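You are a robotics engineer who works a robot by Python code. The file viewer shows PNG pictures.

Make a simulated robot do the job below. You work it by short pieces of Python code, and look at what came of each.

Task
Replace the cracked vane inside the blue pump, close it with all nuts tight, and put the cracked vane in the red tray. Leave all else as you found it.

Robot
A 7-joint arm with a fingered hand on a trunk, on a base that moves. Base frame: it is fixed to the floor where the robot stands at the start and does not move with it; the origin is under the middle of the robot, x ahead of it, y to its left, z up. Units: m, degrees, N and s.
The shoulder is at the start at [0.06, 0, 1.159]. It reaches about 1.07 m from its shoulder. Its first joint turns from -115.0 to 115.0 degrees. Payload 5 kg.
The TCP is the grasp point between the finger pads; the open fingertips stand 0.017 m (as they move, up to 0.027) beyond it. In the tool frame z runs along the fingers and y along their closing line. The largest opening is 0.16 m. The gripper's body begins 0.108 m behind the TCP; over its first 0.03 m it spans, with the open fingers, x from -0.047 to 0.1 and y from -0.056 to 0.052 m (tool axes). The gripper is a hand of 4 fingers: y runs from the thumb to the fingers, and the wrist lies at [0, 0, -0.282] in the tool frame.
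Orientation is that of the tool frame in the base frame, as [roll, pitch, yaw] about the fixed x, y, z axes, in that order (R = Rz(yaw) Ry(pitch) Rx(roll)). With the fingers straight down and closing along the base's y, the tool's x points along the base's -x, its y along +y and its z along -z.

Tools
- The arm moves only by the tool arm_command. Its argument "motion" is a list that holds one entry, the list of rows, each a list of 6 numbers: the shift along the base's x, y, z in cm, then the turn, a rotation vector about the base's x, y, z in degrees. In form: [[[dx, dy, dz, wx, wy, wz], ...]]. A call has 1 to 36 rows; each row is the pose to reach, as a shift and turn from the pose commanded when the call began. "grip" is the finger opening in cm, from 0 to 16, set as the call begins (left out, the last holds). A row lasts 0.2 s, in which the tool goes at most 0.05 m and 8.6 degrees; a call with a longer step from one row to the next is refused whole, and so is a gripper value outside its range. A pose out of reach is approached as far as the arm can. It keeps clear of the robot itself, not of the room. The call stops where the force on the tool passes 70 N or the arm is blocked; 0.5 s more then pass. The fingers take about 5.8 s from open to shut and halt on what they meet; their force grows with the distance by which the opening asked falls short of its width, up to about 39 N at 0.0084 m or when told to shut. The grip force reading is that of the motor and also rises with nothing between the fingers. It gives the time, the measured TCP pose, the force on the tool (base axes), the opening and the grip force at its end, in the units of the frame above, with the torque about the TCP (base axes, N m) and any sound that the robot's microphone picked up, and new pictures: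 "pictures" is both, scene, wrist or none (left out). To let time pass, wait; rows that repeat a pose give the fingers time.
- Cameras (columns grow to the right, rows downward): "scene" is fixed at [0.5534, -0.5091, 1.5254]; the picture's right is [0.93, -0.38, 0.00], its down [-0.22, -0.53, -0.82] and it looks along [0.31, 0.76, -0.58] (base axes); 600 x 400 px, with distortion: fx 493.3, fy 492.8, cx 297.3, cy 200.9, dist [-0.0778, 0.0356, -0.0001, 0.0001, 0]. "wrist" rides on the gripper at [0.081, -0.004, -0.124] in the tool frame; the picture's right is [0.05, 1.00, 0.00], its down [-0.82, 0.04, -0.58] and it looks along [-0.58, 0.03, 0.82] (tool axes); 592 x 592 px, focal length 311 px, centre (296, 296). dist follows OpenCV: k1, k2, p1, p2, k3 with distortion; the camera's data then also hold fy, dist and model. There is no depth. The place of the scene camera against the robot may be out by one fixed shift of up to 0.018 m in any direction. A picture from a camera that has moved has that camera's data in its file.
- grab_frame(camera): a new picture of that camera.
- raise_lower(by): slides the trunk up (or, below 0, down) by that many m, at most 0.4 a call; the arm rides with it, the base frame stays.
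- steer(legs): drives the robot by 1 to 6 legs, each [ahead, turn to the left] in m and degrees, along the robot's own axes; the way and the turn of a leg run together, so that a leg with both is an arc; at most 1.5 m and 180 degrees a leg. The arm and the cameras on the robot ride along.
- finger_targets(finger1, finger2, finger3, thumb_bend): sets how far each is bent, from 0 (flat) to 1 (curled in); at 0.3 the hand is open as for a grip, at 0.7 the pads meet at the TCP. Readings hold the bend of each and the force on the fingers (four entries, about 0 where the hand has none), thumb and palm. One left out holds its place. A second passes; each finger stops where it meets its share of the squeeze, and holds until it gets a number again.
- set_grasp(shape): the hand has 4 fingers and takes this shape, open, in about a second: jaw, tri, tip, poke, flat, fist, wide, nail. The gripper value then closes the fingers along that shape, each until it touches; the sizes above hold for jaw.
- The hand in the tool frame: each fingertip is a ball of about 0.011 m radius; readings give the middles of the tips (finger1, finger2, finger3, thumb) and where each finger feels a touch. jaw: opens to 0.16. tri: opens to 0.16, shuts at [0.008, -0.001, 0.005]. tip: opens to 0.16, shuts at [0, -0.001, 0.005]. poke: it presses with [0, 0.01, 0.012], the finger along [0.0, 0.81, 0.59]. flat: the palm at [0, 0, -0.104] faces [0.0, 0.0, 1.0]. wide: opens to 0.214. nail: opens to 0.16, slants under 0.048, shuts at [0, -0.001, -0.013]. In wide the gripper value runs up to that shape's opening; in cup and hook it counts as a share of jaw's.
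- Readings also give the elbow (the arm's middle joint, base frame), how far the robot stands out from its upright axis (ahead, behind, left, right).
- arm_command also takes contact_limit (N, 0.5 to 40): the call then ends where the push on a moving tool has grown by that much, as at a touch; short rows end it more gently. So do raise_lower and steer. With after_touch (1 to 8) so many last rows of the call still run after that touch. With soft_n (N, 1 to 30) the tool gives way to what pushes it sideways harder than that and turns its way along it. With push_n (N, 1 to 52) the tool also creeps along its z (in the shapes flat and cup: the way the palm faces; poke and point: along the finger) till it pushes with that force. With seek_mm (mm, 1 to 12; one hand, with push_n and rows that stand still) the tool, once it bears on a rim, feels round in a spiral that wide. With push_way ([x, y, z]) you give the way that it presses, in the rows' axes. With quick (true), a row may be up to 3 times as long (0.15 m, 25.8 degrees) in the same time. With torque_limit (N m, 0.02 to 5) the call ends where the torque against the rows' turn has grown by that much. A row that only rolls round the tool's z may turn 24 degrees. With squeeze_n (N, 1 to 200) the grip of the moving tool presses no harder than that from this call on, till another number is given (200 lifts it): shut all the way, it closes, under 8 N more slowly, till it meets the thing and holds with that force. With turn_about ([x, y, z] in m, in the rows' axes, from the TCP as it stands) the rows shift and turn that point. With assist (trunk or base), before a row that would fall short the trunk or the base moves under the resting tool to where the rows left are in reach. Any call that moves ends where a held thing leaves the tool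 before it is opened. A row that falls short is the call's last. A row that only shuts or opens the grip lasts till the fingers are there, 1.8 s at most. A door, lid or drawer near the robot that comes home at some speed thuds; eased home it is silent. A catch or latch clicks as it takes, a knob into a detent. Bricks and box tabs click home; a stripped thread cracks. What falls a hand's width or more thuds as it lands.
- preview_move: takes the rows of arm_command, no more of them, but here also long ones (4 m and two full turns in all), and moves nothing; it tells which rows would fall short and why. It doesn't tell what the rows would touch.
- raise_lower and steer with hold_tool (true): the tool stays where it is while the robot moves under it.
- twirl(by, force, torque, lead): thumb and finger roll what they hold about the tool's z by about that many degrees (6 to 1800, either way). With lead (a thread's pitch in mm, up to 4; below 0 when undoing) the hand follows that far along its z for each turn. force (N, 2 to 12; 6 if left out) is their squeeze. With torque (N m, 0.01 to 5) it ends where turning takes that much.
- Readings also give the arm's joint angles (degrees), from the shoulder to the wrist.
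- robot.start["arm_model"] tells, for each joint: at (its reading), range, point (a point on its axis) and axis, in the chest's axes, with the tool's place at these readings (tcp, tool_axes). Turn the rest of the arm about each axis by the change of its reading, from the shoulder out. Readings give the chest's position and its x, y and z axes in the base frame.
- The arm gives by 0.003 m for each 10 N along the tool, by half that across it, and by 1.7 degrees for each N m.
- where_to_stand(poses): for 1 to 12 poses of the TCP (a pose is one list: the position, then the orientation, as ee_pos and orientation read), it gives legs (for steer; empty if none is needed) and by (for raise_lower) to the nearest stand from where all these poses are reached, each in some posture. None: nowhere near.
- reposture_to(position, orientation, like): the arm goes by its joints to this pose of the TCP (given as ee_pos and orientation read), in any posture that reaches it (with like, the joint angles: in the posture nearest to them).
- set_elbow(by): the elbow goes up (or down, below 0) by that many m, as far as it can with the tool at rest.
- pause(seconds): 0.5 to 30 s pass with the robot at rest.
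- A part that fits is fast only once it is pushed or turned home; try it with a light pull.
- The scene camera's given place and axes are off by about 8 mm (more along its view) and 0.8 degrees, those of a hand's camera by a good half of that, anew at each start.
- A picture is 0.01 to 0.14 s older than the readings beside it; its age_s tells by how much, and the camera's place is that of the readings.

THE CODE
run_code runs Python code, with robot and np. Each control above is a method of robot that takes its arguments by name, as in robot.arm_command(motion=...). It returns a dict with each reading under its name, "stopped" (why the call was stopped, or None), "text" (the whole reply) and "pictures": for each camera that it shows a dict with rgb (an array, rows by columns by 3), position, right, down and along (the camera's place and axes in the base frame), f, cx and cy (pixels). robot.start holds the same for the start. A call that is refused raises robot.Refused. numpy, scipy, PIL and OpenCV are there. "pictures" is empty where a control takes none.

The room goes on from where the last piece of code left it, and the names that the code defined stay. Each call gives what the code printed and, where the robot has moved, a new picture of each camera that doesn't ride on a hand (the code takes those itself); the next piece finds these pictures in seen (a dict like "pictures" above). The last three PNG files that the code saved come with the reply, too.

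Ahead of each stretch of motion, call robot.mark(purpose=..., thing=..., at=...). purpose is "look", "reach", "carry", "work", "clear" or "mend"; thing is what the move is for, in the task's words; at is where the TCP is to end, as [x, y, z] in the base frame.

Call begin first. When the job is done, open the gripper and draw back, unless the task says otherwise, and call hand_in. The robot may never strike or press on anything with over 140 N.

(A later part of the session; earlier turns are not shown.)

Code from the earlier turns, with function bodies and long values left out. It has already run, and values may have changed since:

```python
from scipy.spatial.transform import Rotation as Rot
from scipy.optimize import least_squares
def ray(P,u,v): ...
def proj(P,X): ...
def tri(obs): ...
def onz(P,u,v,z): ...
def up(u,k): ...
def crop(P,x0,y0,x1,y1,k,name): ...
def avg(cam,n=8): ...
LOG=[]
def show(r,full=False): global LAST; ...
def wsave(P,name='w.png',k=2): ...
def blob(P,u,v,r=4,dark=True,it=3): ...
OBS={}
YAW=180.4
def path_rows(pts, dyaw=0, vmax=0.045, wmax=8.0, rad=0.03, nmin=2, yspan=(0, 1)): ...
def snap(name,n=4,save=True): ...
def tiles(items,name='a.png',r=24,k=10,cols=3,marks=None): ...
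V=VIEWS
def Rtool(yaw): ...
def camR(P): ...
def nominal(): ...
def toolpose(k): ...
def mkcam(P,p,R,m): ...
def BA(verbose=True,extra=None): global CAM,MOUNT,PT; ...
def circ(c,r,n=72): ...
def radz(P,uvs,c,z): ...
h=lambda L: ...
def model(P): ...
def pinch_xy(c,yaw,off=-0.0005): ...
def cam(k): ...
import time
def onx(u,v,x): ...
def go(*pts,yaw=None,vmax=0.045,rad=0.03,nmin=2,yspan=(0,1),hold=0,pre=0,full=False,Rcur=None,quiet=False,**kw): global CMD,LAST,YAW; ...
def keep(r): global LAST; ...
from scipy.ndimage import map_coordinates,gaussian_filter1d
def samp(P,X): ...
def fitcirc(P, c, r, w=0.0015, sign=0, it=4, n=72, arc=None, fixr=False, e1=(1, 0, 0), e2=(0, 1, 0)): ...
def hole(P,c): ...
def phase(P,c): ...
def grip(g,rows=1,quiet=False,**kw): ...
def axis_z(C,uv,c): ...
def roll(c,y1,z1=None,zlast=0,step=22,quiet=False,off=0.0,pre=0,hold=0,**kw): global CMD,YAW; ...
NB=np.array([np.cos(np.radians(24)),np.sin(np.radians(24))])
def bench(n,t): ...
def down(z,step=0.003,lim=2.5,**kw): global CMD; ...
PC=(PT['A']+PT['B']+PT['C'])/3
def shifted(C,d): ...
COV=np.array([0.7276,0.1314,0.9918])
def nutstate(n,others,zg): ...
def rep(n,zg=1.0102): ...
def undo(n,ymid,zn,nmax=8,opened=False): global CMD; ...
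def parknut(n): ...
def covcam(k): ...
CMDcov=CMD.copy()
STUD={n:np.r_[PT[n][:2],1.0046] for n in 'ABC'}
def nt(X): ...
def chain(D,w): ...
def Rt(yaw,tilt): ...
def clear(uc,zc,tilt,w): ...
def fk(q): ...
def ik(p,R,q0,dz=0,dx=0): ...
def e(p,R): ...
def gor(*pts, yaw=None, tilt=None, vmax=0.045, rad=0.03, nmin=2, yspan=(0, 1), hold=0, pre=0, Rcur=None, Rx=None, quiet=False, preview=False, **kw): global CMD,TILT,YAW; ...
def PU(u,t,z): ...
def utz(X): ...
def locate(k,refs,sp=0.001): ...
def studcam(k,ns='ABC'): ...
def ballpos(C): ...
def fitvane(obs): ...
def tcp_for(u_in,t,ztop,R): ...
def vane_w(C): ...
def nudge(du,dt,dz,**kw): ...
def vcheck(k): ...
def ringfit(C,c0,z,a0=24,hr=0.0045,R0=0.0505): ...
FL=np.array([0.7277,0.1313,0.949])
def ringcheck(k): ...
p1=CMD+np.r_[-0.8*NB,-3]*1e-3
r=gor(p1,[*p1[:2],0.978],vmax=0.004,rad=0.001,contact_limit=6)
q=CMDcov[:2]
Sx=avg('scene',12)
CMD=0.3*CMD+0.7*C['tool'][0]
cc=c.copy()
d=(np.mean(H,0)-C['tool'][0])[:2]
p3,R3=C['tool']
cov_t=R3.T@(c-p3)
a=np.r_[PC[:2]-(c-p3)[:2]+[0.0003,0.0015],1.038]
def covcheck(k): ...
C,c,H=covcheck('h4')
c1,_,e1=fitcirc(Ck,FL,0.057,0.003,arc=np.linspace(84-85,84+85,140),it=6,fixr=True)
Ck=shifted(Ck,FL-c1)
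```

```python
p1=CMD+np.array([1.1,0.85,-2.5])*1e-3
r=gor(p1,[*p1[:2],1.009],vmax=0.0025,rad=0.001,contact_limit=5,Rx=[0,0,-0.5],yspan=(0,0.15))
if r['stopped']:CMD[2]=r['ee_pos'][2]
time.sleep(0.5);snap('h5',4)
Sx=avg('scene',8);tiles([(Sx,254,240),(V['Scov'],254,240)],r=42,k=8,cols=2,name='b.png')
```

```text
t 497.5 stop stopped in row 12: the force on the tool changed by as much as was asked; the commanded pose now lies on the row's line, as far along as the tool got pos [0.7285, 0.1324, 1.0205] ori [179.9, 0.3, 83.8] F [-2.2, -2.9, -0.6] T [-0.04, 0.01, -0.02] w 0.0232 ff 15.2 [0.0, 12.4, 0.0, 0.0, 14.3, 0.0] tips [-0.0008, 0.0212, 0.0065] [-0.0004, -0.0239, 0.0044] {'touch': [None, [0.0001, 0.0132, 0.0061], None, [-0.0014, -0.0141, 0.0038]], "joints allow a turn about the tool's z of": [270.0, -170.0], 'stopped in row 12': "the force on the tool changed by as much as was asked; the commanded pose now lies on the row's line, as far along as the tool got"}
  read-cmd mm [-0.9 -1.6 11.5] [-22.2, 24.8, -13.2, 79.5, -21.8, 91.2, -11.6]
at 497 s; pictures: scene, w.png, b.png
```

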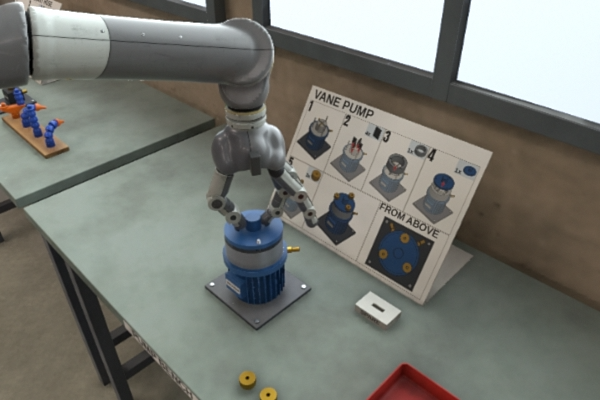

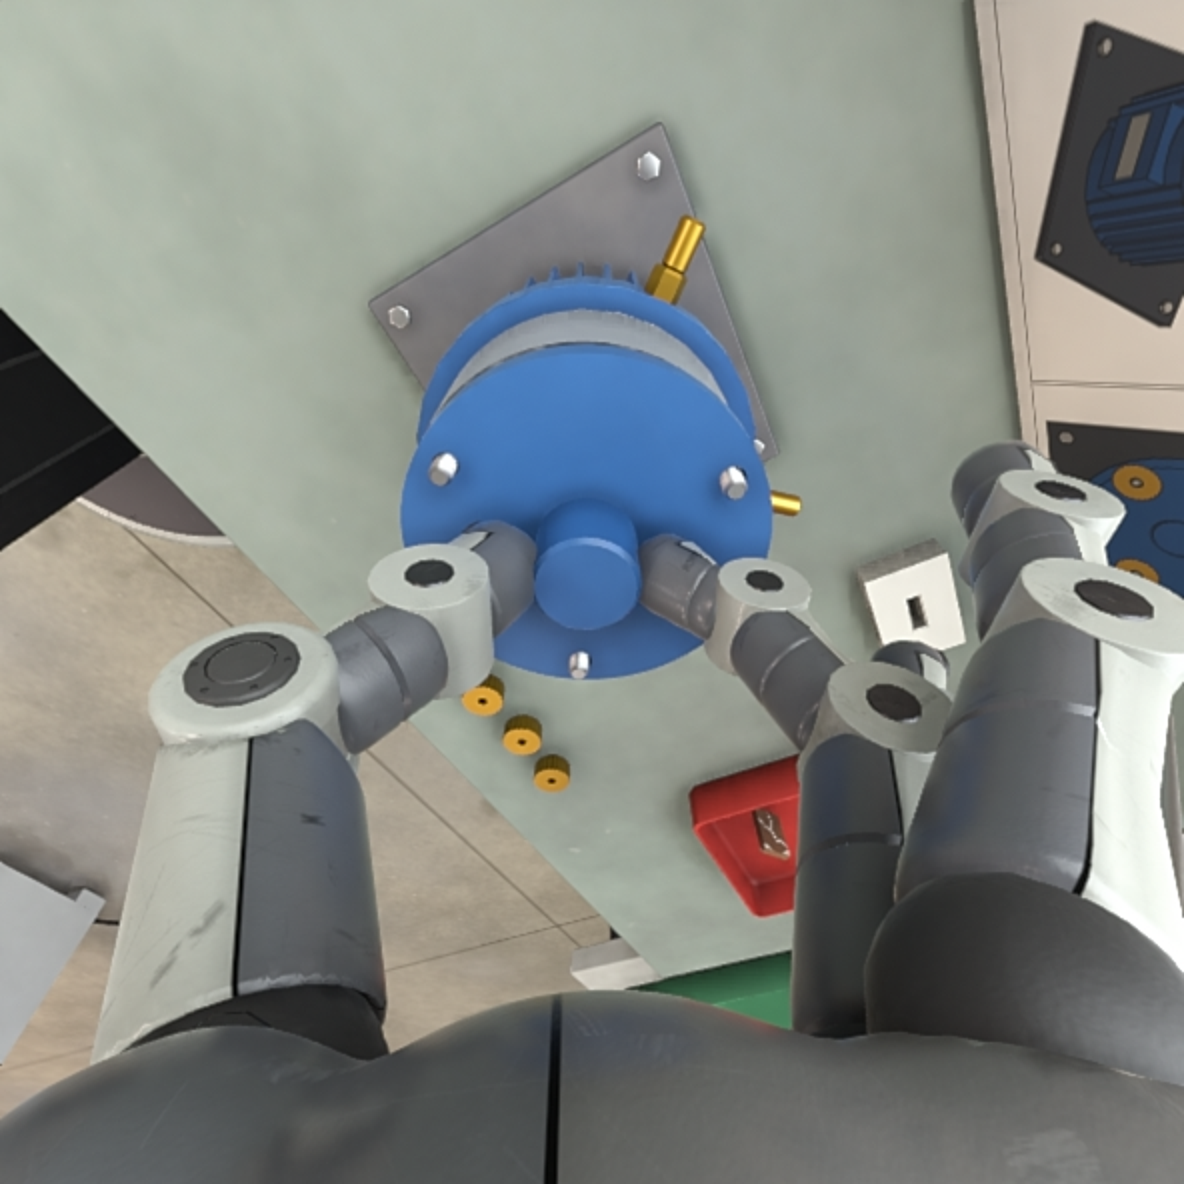

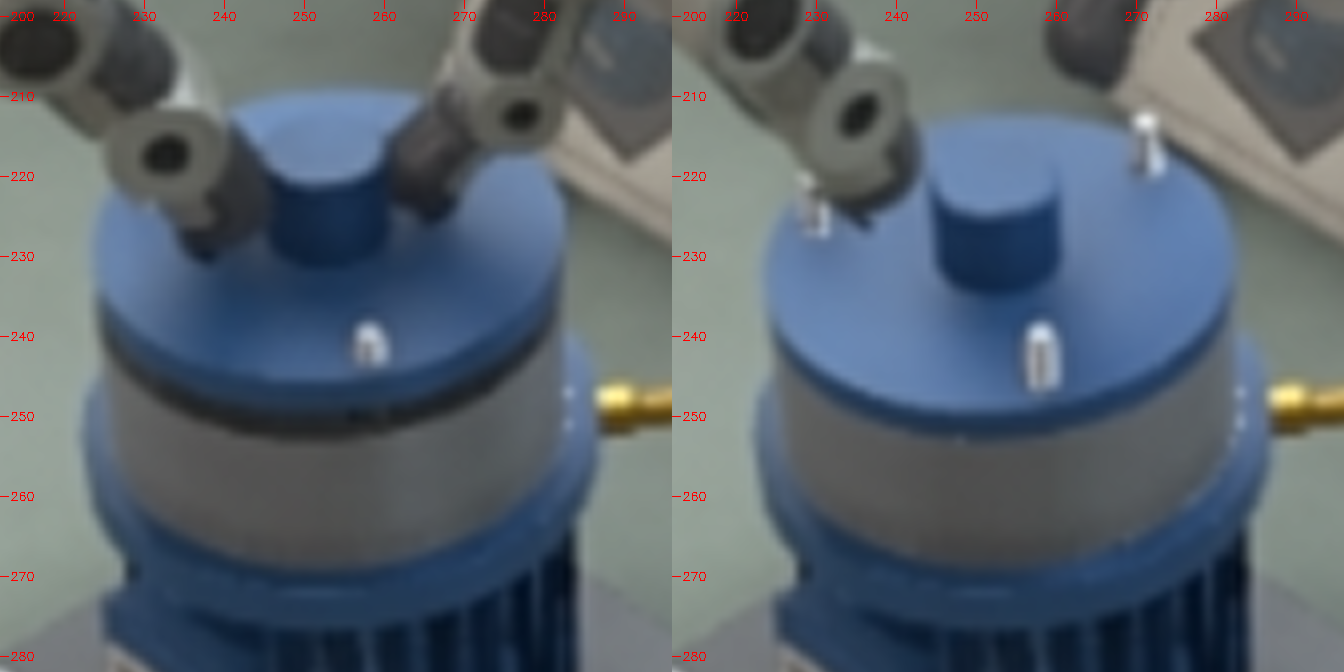

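```python
p1=CMD+np.array([-0.9,-1.2,-1.0])*1e-3
r=gor(p1,[*p1[:2],1.008],vmax=0.002,rad=0.0007,contact_limit=8)
if r['stopped']:CMD[2]=r['ee_pos'][2]
time.sleep(0.5);snap('h6',4,False)
Sx=avg('scene',8);tiles([(Sx,254,240),(V['Scov'],254,240)],r=42,k=8,cols=2,name='b.png')
```

```text
t 499.7 stop stopped in row 9: the force on the tool changed by as much as was asked; the commanded pose now lies on the row's line, as far along as the tool got pos [0.7271, 0.1322, 1.0131] ori [179.9, 0.3, 84.0] F [-0.7, 0.4, -0.7] T [0.03, -0.02, -0.03] w 0.0227 ff 15.1 [0.0, 13.4, 0.0, 0.1, 14.1, 0.0] tips [-0.0008, 0.0212, 0.0065] [-0.0004, -0.0239, 0.0044] {'touch': [None, [0.0003, 0.0142, 0.0066], None, [-0.0008, -0.0137, 0.0043]], "joints allow a turn about the tool's z of": [270.0, -170.0], 'stopped in row 9': "the force on the tool changed by as much as was asked; the commanded pose now lies on the row's line, as far along as the tool got"}
  read-cmd mm [-1.4 -0.6  5.1] [-22.1, 24.7, -13.1, 80.5, -21.2, 89.9, -11.2]
at 500 s; pictures: scene, b.png
```

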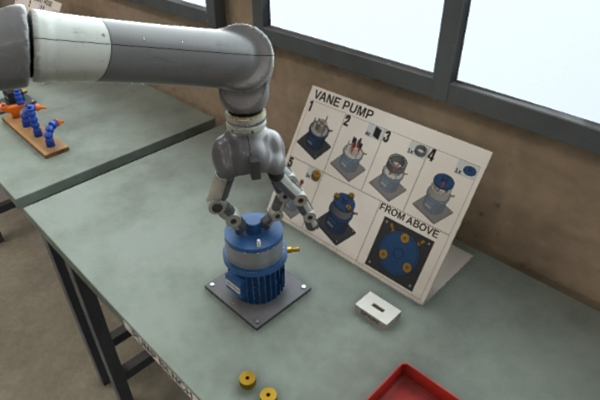

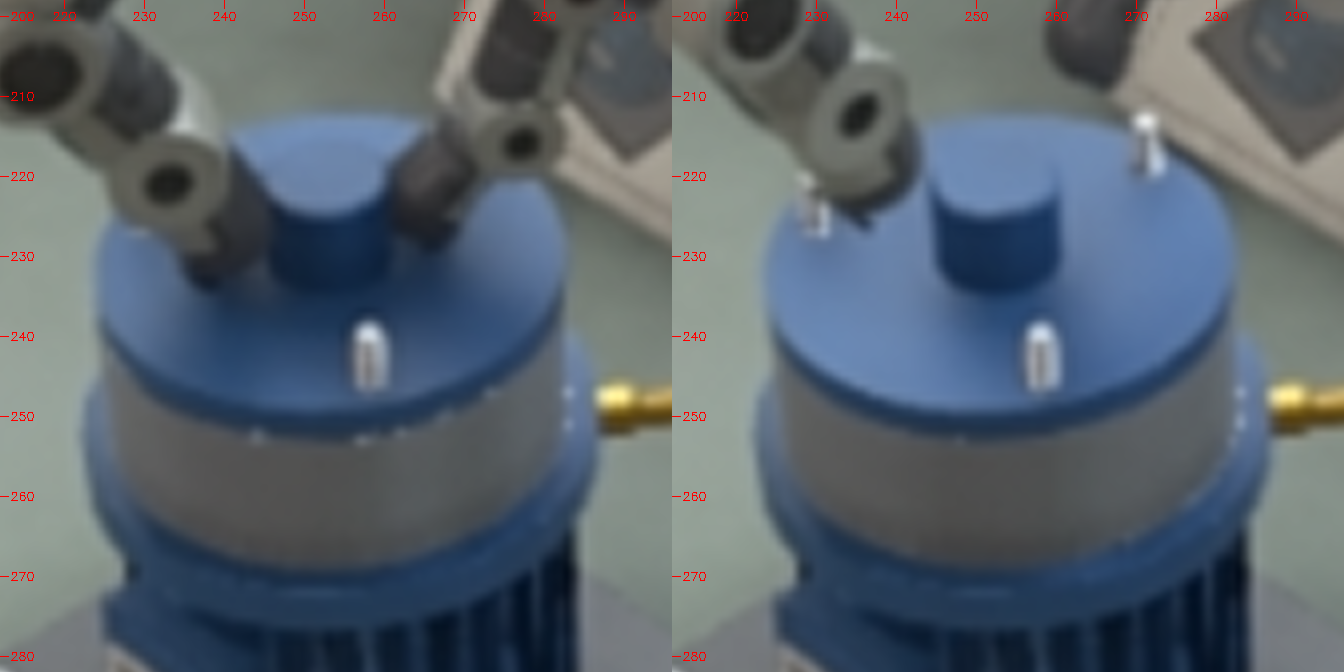

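```python
robot.mark(purpose='clear',thing='pump cover',at=[*CMD[:2],1.06])
grip(3.5,quiet=True);time.sleep(0.3);snap('h7',4,False)
C=studcam('h7');print(C['chi'],C['d'],fitcirc(C,COV,0.0508,0.0015,n=180,fixr=True))
C=studcam('k2');print(C['chi'],C['d'],fitcirc(C,COV,0.0508,0.0015,n=180,fixr=True))
NUT={}
for n in 'ABC':
    Ck=cam('p'+n);NUT[n]=hole(Ck,np.r_[Ck['tool'][0][:2],0.868])[1]+[0.0003,0.0015,0];print(n,NUT[n])
def to_nut(n):
    global C
    q=NUT[n][:2]
    robot.mark(purpose='reach',thing='nut',at=[*q,0.87])
    gor([*CMD[:2],1.065],[*(0.3*CMD[:2]+0.7*q),1.055],[*q,0.96],[*q,0.893],yaw=114,rad=0.05,hold=1,quiet=True,grip=3.4,yspan=(0.12,0.85))
    time.sleep(0.5);snap('tmp',3);C=cam('tmp');c=hole(C,NUT[n]);print(c,C['tool'][0],LAST['orientation']);return c[1]
cn=to_nut('C')
```

```text
2.1 [ 0.4 -1.   0.1] (array([0.7279, 0.1322, 0.9918]), 0.0508, np.float64(0.3119650705167183))
1.1 [-0.3 -0.7 -0.2] (array([0.7274, 0.1321, 0.9918]), 0.0508, np.float64(0.24626613495956975))
A [ 0.686 -0.141  0.868]
B [ 0.6698 -0.0992  0.868 ]
C [ 0.6502 -0.0575  0.868 ]
((np.float64(289.85696246413687), np.float64(272.90753719983593)), array([ 0.6492, -0.0587,  0.868 ]), np.float64(0.0028866760559862524), np.float64(0.05348990337119024)) [ 0.6503 -0.0562  0.8899] [-180.0, -0.1, 113.4]
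at 504 s; pictures: scene, w.png
```

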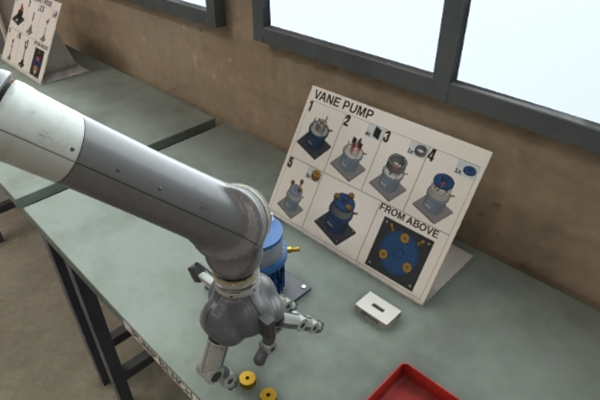

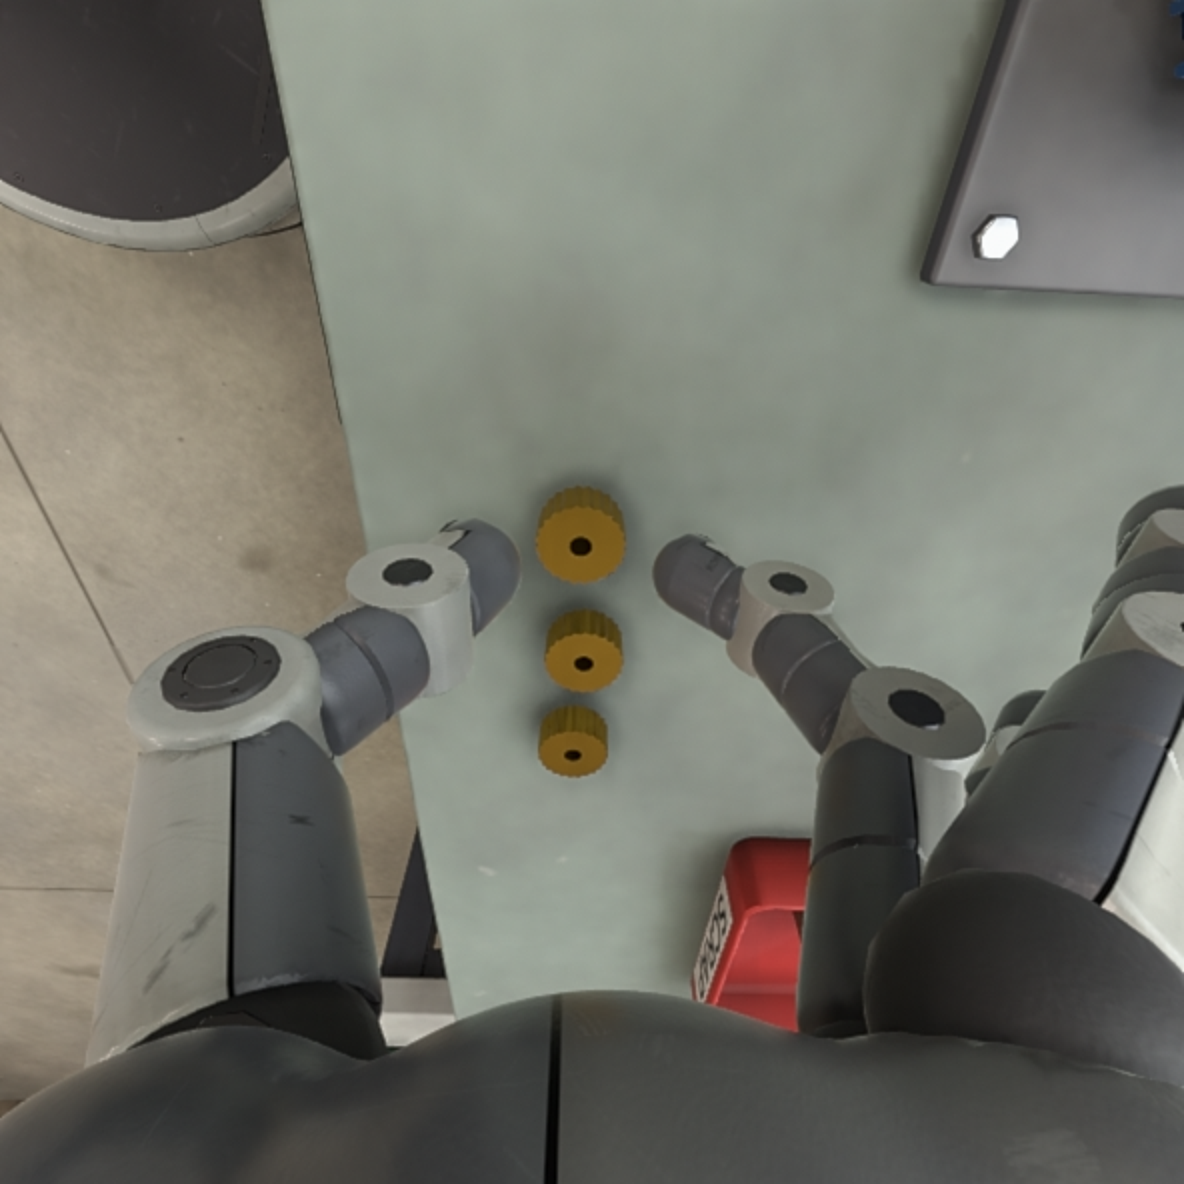

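```python
def rimfit(C,c0,w=0.0025,r=0.0507):
    c=np.array(c0[:2],float);t=np.linspace(0,2*np.pi,240,endpoint=False);D=np.c_[np.cos(t),np.sin(t)]
    for i in range(5):
        side=((C['position'][:2]-(c+r*D))*D).sum(1)>0;z=np.where(side,0.9853,0.9915)
        rr=np.linspace(r-w,r+w,61);X=np.concatenate([c+rr[None,:,None]*D[:,None,:],np.broadcast_to(z[:,None,None],(240,61,1))],2)
        s=samp(C,X);b=s[...,2]-s[...,0];g=-gaussian_filter1d(b,0.0002/(rr[1]-rr[0]),axis=1,order=1,mode='nearest')
        ok=(b[:,:6].mean(1)>35)&(b[:,-6:].mean(1)<25);q=(rr[g.argmax(1)][:,None]*D)[ok]
        o=least_squares(lambda x:(np.linalg.norm(q-x,axis=1)-r)*1e3,[0,0],loss='soft_l1',f_scale=0.15,x_scale=1e-3);c=c+o.x;w=max(w*0.7,0.0013)
    return c,int(ok.sum()),round(float(np.median(np.abs(o.fun))),2)
for k in ('v3','v4','v6'):print(k,rimfit(CAM[k],PC))
for k in ('k1','k2','h7'):print(k,rimfit(studcam(k),PC))
COV2=rimfit(studcam('h7'),PC)[0]
def rimcam(k):
    C=cam(k);c,n_,e_=rimfit(C,COV2+[0.0003,0.0014]);C=shifted(C,np.r_[COV2-c,0]);C['q']=(n_,e_);return C
def take_nut(cn):
    global CMD,C,nut_t
    CMD=np.r_[0.3*CMD[:2]+0.7*C['tool'][0][:2],0.75*CMD[2]+0.25*C['tool'][0][2]]
    gor([*cn[:2],0.882],[*cn[:2],0.8702],vmax=0.007,rad=0.004,hold=1,Rcur=C['tool'][1],grip=3.1,quiet=True)
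    time.sleep(0.5);snap('tmp',3,False);C=cam('tmp');d=hole(C,cn)[1]-C['tool'][0];print('nut-tool',d*1e3,LAST['finger forces'])
    assert max(LAST['finger forces'])<6
    gor(CMD+np.r_[0.7*d[:2],0.5*(d[2]+0.002)],nmin=1,hold=6,grip=1.8,squeeze_n=9,quiet=True)
    time.sleep(0.5);snap('tmp',3,False);C=cam('tmp');d=hole(C,cn)[1]-C['tool'][0];print('held',d*1e3,LAST['finger forces'],LAST['gripper_width'],LAST.get('touch'))
    assert LAST['finger_force']>5 and LAST['gripper_width']>0.019
    nut_t=C['tool'][1].T@d
def nutoff(n):
    global C
    time.sleep(0.5);snap('tmp',3);C=rimcam('tmp');p,R=C['tool'];c0=p+R@nut_t;c=hole(C,c0)[1]
    print('rim',C['q'],'nut-stud mm',np.round((c-PT[n])*1e3,2),'by model',np.round((c0-PT[n])*1e3,2),LAST['orientation'],LAST['wrist_force']);return c-PT[n]
def over_stud(n,yaw):
    a=np.r_[PT[n][:2]-(Rtool(yaw)@nut_t)[:2]+[0.0003,0.0014],1.0295]
    robot.mark(purpose='carry',thing='nut',at=[*a[:2],1.016])
    gor([*CMD[:2],0.98],[*(0.7*CMD[:2]+0.3*a[:2]),1.06],[*a[:2],1.058],a,yaw=yaw,rad=0.045,vmax=0.04,hold=2,quiet=True,yspan=(0.2,0.9))
    return nutoff(n)
take_nut(cn)
d=over_stud('C',64)
```

```text
v3 (array([0.7277, 0.131 ]), 109, 0.09)
v4 (array([0.7276, 0.1314]), 102, 0.14)
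v6 (array([0.7275, 0.1317]), 94, 0.18)
k1 (array([0.7272, 0.1315]), 154, 0.09)
k2 (array([0.7272, 0.1316]), 162, 0.09)
h7 (array([0.7279, 0.1317]), 163, 0.09)
nut-tool [-0.7226 -0.1994 -1.5507] [0.0, 0.0, 0.0, 0.0, 0.0, 0.0]
held [-0.6714 -0.5491 -1.0999] [0.0, 7.3, 0.0, 0.0, 7.4, 0.0] 0.0214 [None, [0.0012, 0.0118, 0.0062], None, [-0.001, -0.0128, 0.0037]]
rim (155, 0.13) nut-stud mm [-2.23 -1.23 19.04] by model [-2.3  -1.23 19.04] [-179.6, 0.3, 64.2] [-0.1, 0.8, -0.7]
at 511 s; pictures: scene, w.png
```

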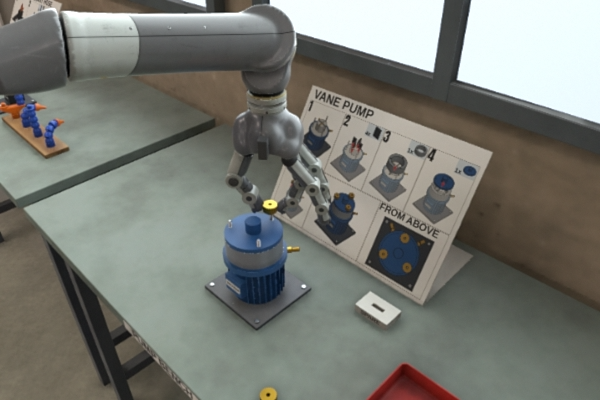

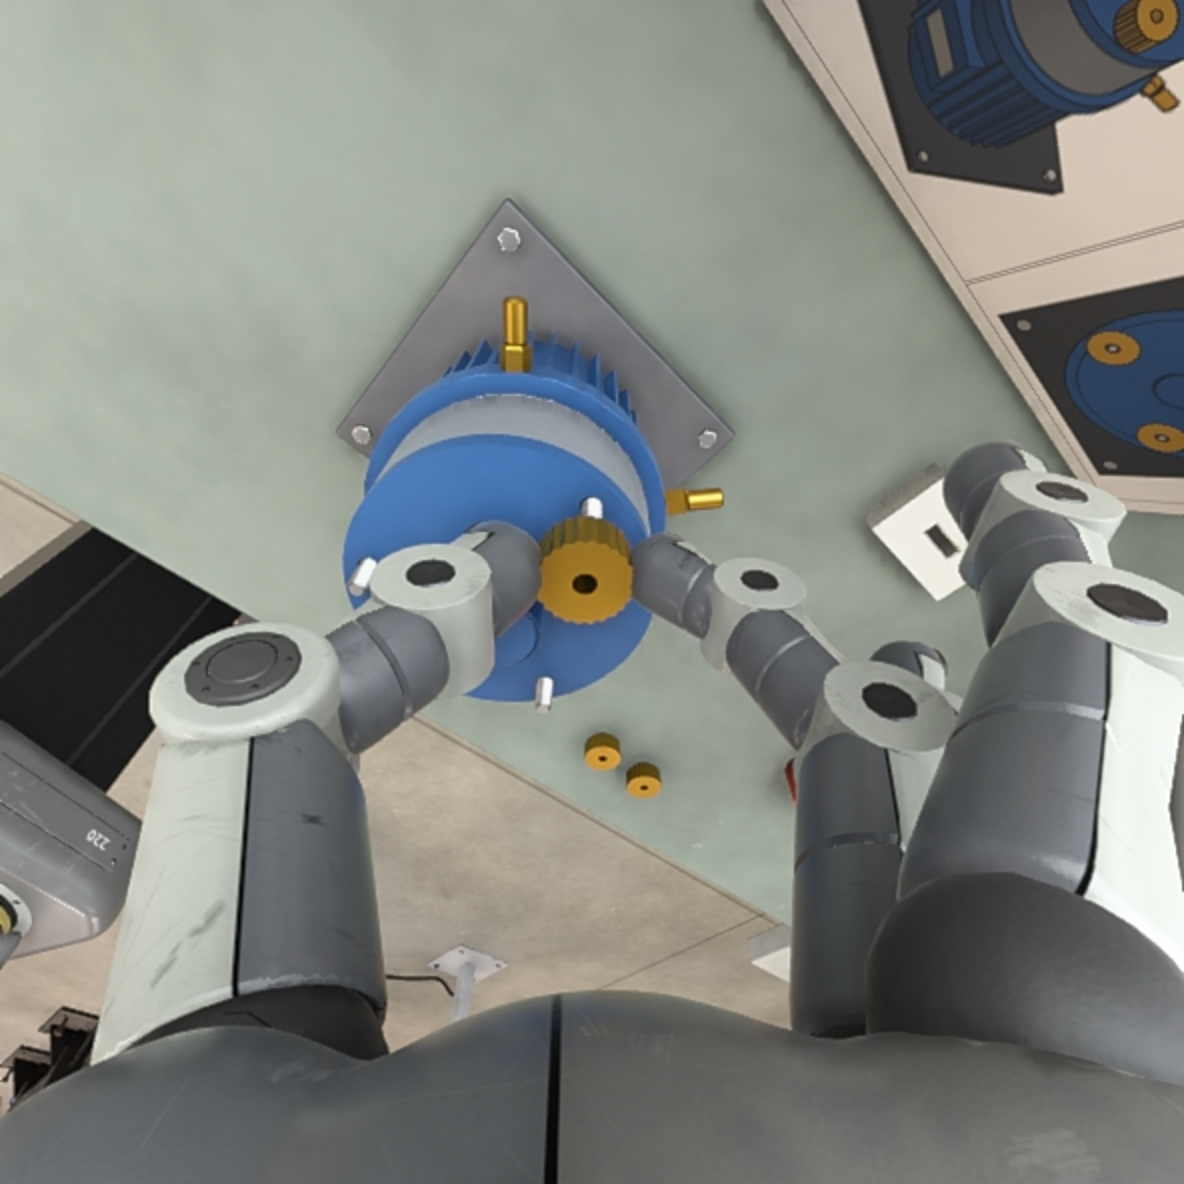

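```python
def set_nut(n,d):
    global CMD
    if np.linalg.norm(d[:2])>0.0008:
        gor(CMD+np.r_[-0.75*d[:2],0.0155-d[2]],nmin=2,hold=1,quiet=True,Rcur=C['tool'][1]);d=nutoff(n)
    p1=CMD+np.r_[-0.6*d[:2],-0.001]
    r=gor(p1,p1+[0,0,0.002-d[2]],vmax=0.002,rad=0.0005,contact_limit=3)
    if r['stopped']:CMD[2]=r['ee_pos'][2]
    return nutoff(n)
d=set_nut('C',d)
Sx=avg('scene',8);tiles([(Sx,265,220),(V['tmp'],293,280)],r=42,k=8,cols=2,name='b.png')
```

```text
rim (165, 0.13) nut-stud mm [ 1.15 -0.1  14.09] by model [ 1.06 -0.1  14.09] [179.7, -0.3, 63.9] [-0.1, 0.1, 0.2]
t 512.8 stop stopped in row 5: the force on the tool changed by as much as was asked; the commanded pose now lies on the row's line, as far along as the tool got pos [0.7693, 0.1495, 1.0212] ori [179.7, -0.3, 63.9] F [-2.1, 1.1, -1.9] T [0.0, 0.04, -0.01] w 0.021 ff 9.3 [0.1, 6.9, 0.0, 0.0, 9.0, 0.0] tips [-0.0004, 0.0199, 0.006] [0.0, -0.0247, 0.0039] {'touch': [None, [0.0003, 0.0119, 0.006], None, [-0.0015, -0.014, 0.0041]], "joints allow a turn about the tool's z of": [240.0, -190.0], 'stopped in row 5': "the force on the tool changed by as much as was asked; the commanded pose now lies on the row's line, as far along as the tool got"}
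  read-cmd mm [ 0.3 -1.4  8.3] [-23.1, 31.9, -16.0, 68.3, -20.8, 96.8, 5.3]
rim (168, 0.22) nut-stud mm [ 1.42  0.06 11.04] by model [ 1.51 -0.06 11.04] [179.7, -0.3, 63.9] [-2.1, 1.1, -1.9]
at 513 s; pictures: scene, w.png, b.png
```

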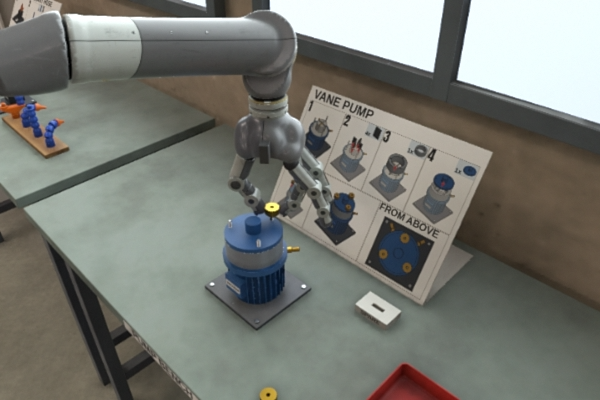

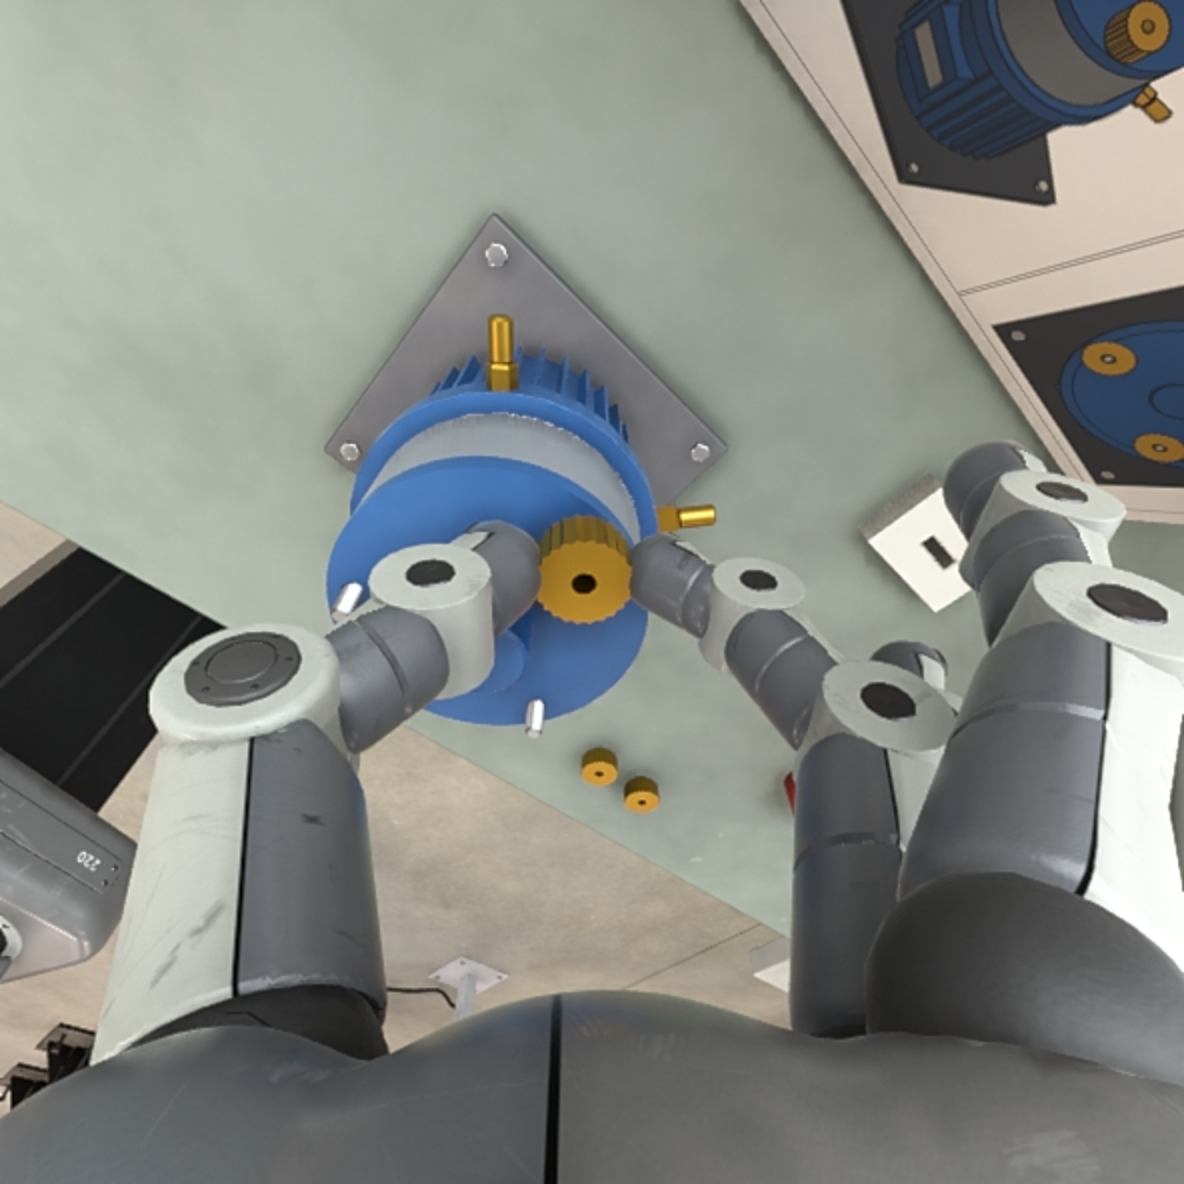

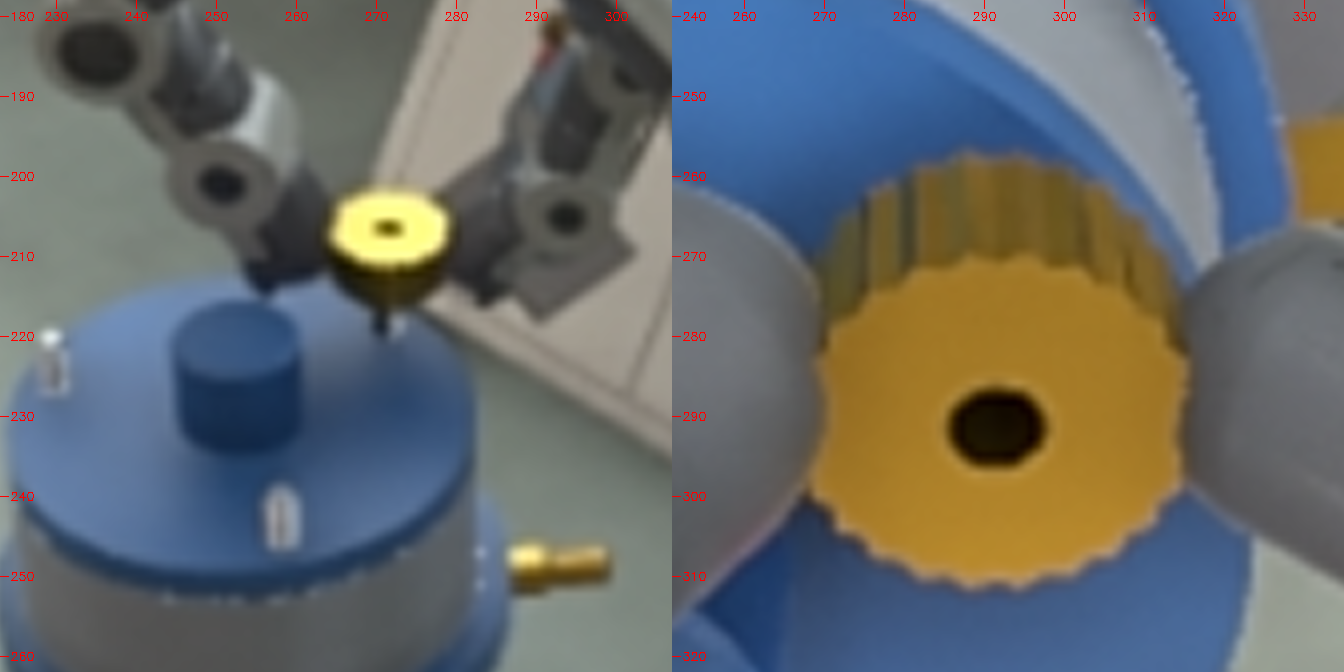

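```python
p1=CMD+np.array([-1.4,0.1,-0.5])*1e-3
r=gor(p1,p1+[0,0,-0.009],vmax=0.002,rad=0.0005,contact_limit=5)
if r['stopped']:CMD[2]=r['ee_pos'][2]
d=nutoff('C')
Sx=avg('scene',8);tiles([(Sx,265,220),(V['tmp'],293,280)],r=42,k=8,cols=2,name='b.png')
print(blob(Sx,271,209.5,3.5),OBS['S']['C'])
```

```text
t 514.6 stop stopped in row 6: the force on the tool changed by as much as was asked; the commanded pose now lies on the row's line, as far along as the tool got pos [0.7679, 0.1506, 1.0173] ori [179.6, -0.3, 63.9] F [1.7, 2.0, -0.4] T [0.0, -0.04, -0.03] w 0.021 ff 8.9 [0.0, 7.6, 0.0, 0.1, 8.0, 0.0] tips [-0.0004, 0.0199, 0.006] [0.0, -0.0247, 0.0039] {'touch': [None, [0.0013, 0.013, 0.0061], None, [-0.0011, -0.0141, 0.0047]], "joints allow a turn about the tool's z of": [240.0, -190.0], 'stopped in row 6': "the force on the tool changed by as much as was asked; the commanded pose now lies on the row's line, as far along as the tool got"}
  read-cmd mm [ 0.3 -0.4  5.6] [-23.3, 31.6, -16.0, 69.6, -20.3, 95.2, 6.0]
rim (164, 0.13) nut-stud mm [0.39 1.12 6.03] by model [0.27 0.56 6.03] [179.6, -0.3, 63.9] [1.7, 2.0, -0.4]
(np.float64(270.89), np.float64(209.11)) (np.float64(270.93), np.float64(211.07))
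at 515 s; pictures: scene, w.png, b.png
```

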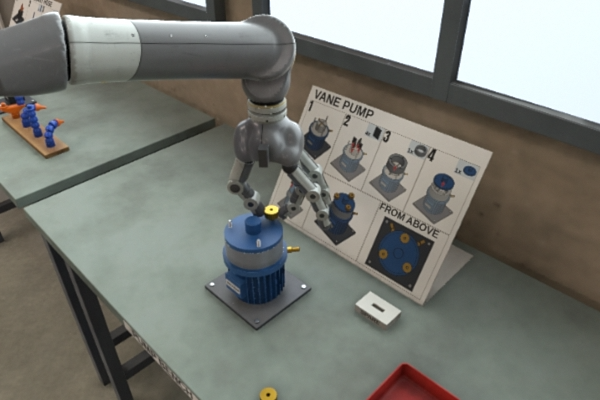

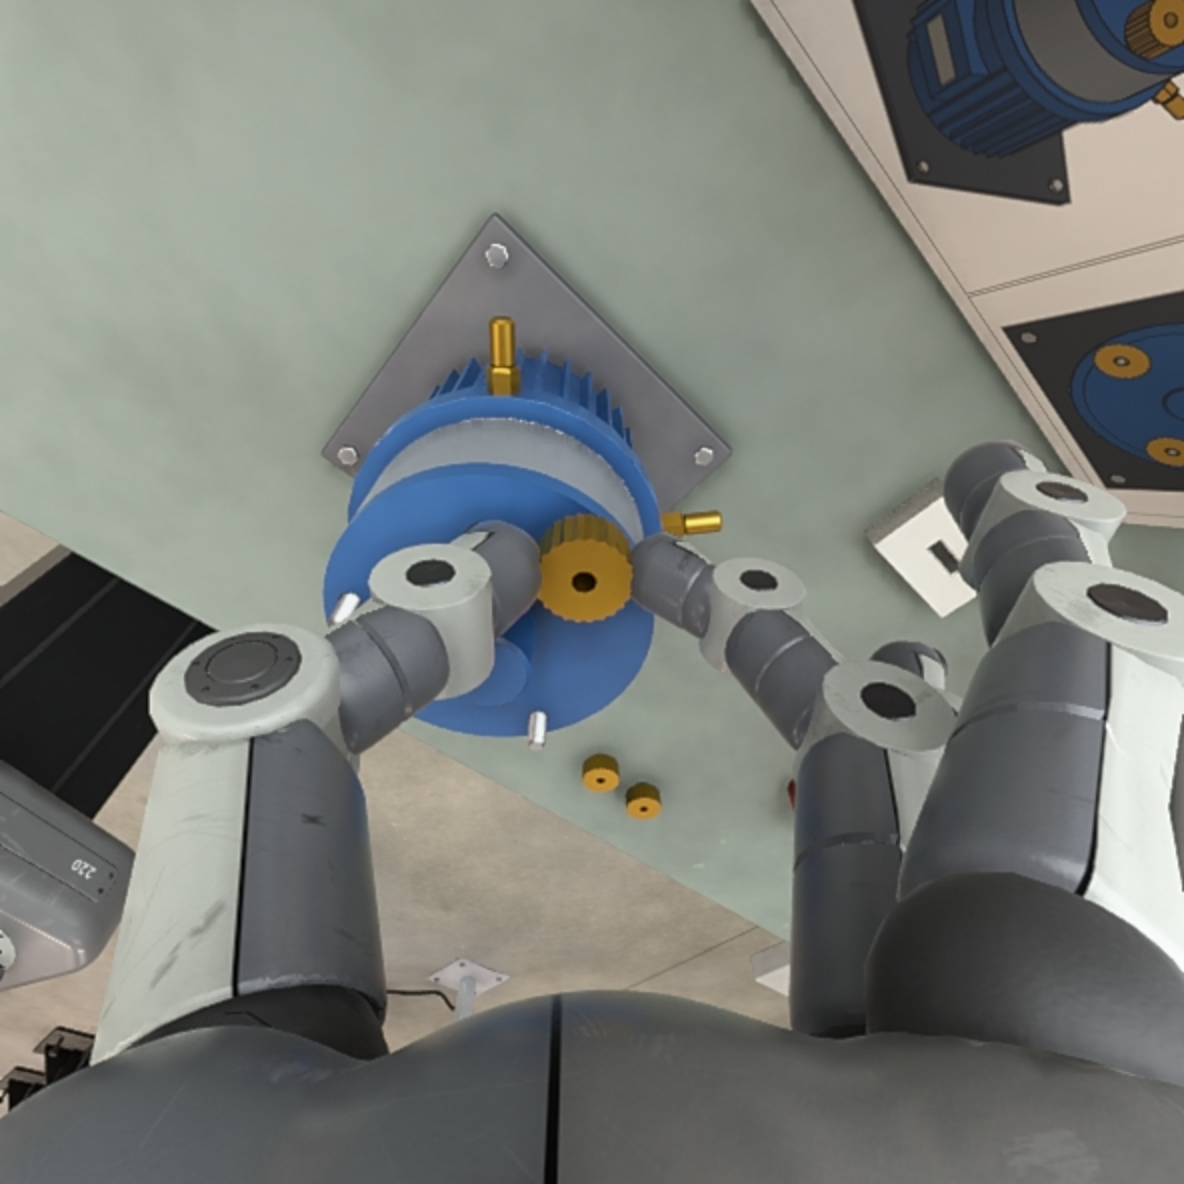

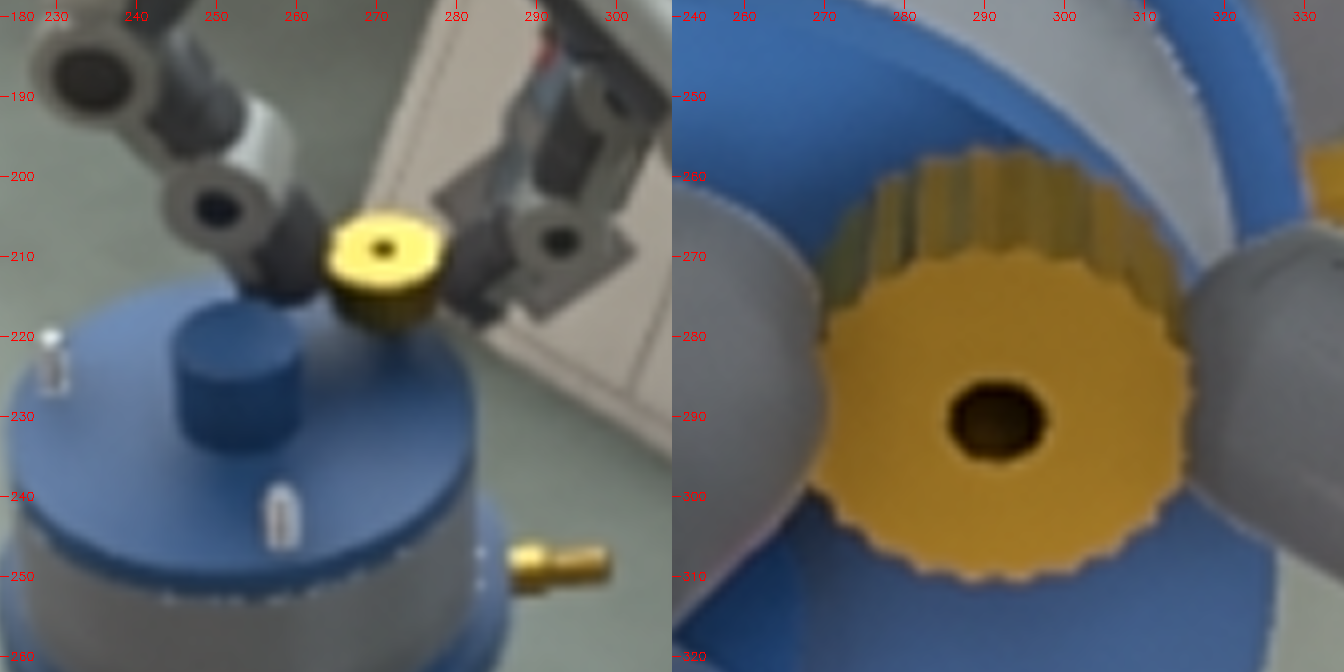

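```python
def srise(n,r0):
    Sx=avg('scene',10);u0,v0=OBS['S'][n];k=(proj(CAM['S'],PT[n]+[0,0,0.004])-proj(CAM['S'],PT[n]))[0]/0.004
    u,v=blob(Sx,u0+k[0]*r0,v0+k[1]*r0,3.5);return (v-v0)/k[1],u-u0
def stroke(cc,y1,z1,arc=0,step=21,pre=0,hold=0,**kw):
    global CMD,YAW
    n=max(1,int(np.ceil(abs(y1-YAW)/step)));rows=[[0]*6]*pre;D=np.r_[cc,z1]-CMD
    if arc and pre: rows[-1]=[0,0,100*arc*0.5,0,0,0]
    for i in range(1,n+1): rows.append([*(100*(D*i/n+[0,0,arc if i<n else 0])).tolist(),0,0,float((y1-YAW)*i/n)])
    r=keep(robot.arm_command(motion=[rows+[rows[-1]]*hold],**kw))
    if r['stopped']:
        y=YAW+((r['orientation'][2]-YAW+180)%360-180);CMD=CMD+D*(y-YAW)/(y1-YAW);YAW=y;show(r)
    else: CMD=CMD+D;YAW=y1
    return r
def okay(fmax=12):
    bad=LAST['stopped'] or np.linalg.norm(LAST['wrist_force'])>fmax or np.linalg.norm(np.array(LAST['ee_pos'])-CMD)>0.005
    if bad: print('HALT');show(LAST)
    return not bad
def nutrel(n,rise):
    snap('tmp',2,False);C=cam('tmp');zt=PT[n][2]+rise
    c=hole(C,np.r_[C['tool'][0][:2],zt])[1];return c-C['tool'][0],phase(C,c)[1]
def runon(n,ymid,rise,nmax,until,meas):
    global cc
    for i in range(nmax):
        if rise<until:break
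        z=max(PT[n][2]+rise+0.0016,1.0138)+dzc[0]
        stroke(cc,ymid+40,z,arc=0.0022,pre=2,grip=3.2)
        if not okay():break
        f1=max(LAST['finger forces']);e1=LAST['ee_pos'][2]-CMD[2]
        if meas=='start':
            rise,du=srise(n,rise)
            if rise<until:print('rise',rise);break
        grip(2.0,quiet=True,squeeze_n=8)
        if not okay():break
        d,ph0=nutrel(n,rise);e2=LAST['ee_pos'][2]-CMD[2]
        stroke(cc,ymid-42,CMD[2]-0.00025,torque_limit=0.2);rise-=0.000225
        if not okay():break
        d1,ph1=nutrel(n,rise)
        if meas=='end': rise,du=srise(n,rise)
        print(i,LAST['t'],'rise',round(rise*1e3,2),round(du,2),'nut-tool',np.round(d*1e3,1),'ph',ph0,ph1,'slip',round((ph1-ph0+82+7.5)%15-7.5,1),LAST['wrist_force'],LAST['wrist_torque'][2],LAST['finger forces'],f1,round(e1*1e3,1))
        cc=cc+0.3*np.clip(d[:2],-0.002,0.002);dzc[0]+=0.3*(np.clip(-(e1+e2)/2,-0.002,0.002)-dzc[0])
        if LAST['gripper_width']<0.018:break
    return rise
dzc=[0.0];rise,_=srise('C',0.004);print(rise)
cc=CMD[:2]+(Rtool(YAW)@nut_t)[:2]+[0.0003,0.0003]
robot.mark(purpose='work',thing='nut',at=[*cc,1.013])
stroke(cc,-18,CMD[2]-0.0015,step=12,torque_limit=0.2);show(LAST)
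if okay(): rise=runon('C',24,rise-0.0002,3,0.0007,'start')
wsave(V['tmp'])
```

```text
0.004319358891663956
t 516.3 stop None pos [0.7675, 0.1503, 1.0168] ori [179.4, -0.3, -18.2] F [-0.8, -2.2, 1.1] T [-0.02, 0.01, 0.04] w 0.0209 ff 8.8 [0.0, 9.2, 0.1, 0.0, 6.7, 0.1] tips [-0.0004, 0.0199, 0.006] [0.0, -0.023, 0.0046] {'touch': [None, [-0.0002, 0.0121, 0.0053], None, [-0.0008, -0.0131, 0.0039]], "joints allow a turn about the tool's z of": [160.0, -270.0]}
Traceback (most recent call last):
  File "code78", line 48, in <module>
    if okay(): rise=runon('C',24,rise-0.0002,3,0.0007,'start')
                    ~~~~~^^^^^^^^^^^^^^^^^^^^^^^^^^^^^^^^^^^^^
  File "code78", line 27, in runon
    stroke(cc,ymid+40,z,arc=0.0022,pre=2,grip=3.2)
    ~~~~~~^^^^^^^^^^^^^^^^^^^^^^^^^^^^^^^^^^^^^^^^
  File "code78", line 10, in stroke
    r=keep(robot.arm_command(motion=[rows+[rows[-1]]*hold],**kw))
           ~~~~~~~~~~~~~~~~~^^^^^^^^^^^^^^^^^^^^^^^^^^^^^^^^^^^^
Refused: row 6 steps farther than a row can; nothing moved
at 516 s; pictures: scene
```

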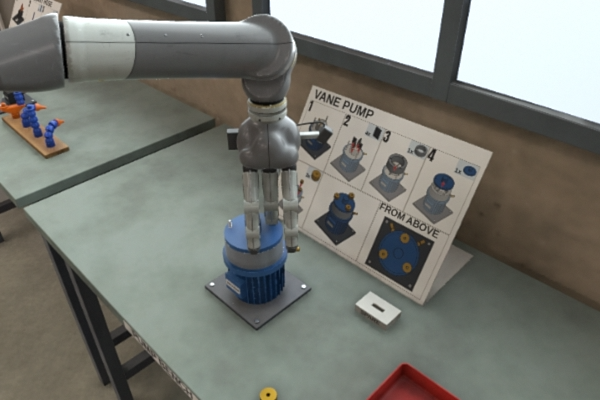

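```python
def tiltfix():
    zs=[Rot.from_euler('xyz',l['orientation'],degrees=True).as_matrix()[:,2] for l in LOG[-2:]];z=np.mean(zs,0)
    f=np.cross(z,[0,0,-1.0]);return 0.8*f if np.linalg.norm(f)>np.radians(0.35) else 0*f
def stroke(cc,y1,z1,arc=0,step=21,pre=0,hold=0,**kw):
    global CMD,YAW
    n=max(1,int(np.ceil(abs(y1-YAW)/step)));rows=[[0]*6]*pre;D=np.r_[cc,z1]-CMD
    fx=Rot.from_rotvec(tiltfix() if pre else np.zeros(3))
    zs=D[2]*np.arange(1,n+1)/n
    if arc:
        top=max(CMD[2],z1,1.0158+dzc[0])-CMD[2];zs=np.array([min(top,D[2]+0.0015*(n-i)) for i in range(1,n+1)])
        rows[-1]=[0,0,100*max(0,zs[0]-0.001),*fx.as_rotvec(degrees=True).tolist()]
    for i in range(1,n+1): rows.append([*(100*np.r_[D[:2]*i/n,zs[i-1]]).tolist(),*(Rot.from_euler('z',(y1-YAW)*i/n,degrees=True)*fx).as_rotvec(degrees=True).tolist()])
    r=keep(robot.arm_command(motion=[rows+[rows[-1]]*hold],**kw))
    if r['stopped']:
        y=YAW+((r['orientation'][2]-YAW+180)%360-180);CMD=CMD+D*(y-YAW)/(y1-YAW);YAW=y;show(r)
    else: CMD=CMD+D;YAW=y1
    return r
rise=runon('C',24,rise-0.0002,4,0.0007,'start')
wsave(V['tmp'])
```

```text
0 521.0 rise 3.75 -0.08 nut-tool [-0.9 -0.9 -1.9] ph 7.8 1.1 slip 0.3 [-0.5, 0.9, -0.7] 0.04 [0.0, 6.8, 0.0, 0.0, 7.2, 0.1] 0.1 1.2
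1 525.7 rise 3.46 -0.12 nut-tool [-0.3  0.1 -1. ] ph 0.8 10.3 slip 1.5 [-1.6, 0.2, -0.1] 0.01 [0.0, 7.0, 0.1, 0.1, 6.2, 0.0] 0.0 0.4
2 530.4 rise 3.35 -0.09 nut-tool [ 0.2  0.4 -0.3] ph 9.8 6.1 slip 3.3 [-0.6, -0.1, 0.1] 0.01 [0.1, 6.0, 0.0, 0.0, 5.9, 0.0] 0.1 0.1
3 535.1 rise 3.11 0.01 nut-tool [-0.8 -0.2 -1. ] ph 5.9 14.7 slip 0.8 [-2.3, -0.2, -0.1] 0.03 [0.0, 6.6, 0.0, 0.0, 5.9, 0.0] 0.1 -0.8
at 535 s; pictures: scene, w.png
```

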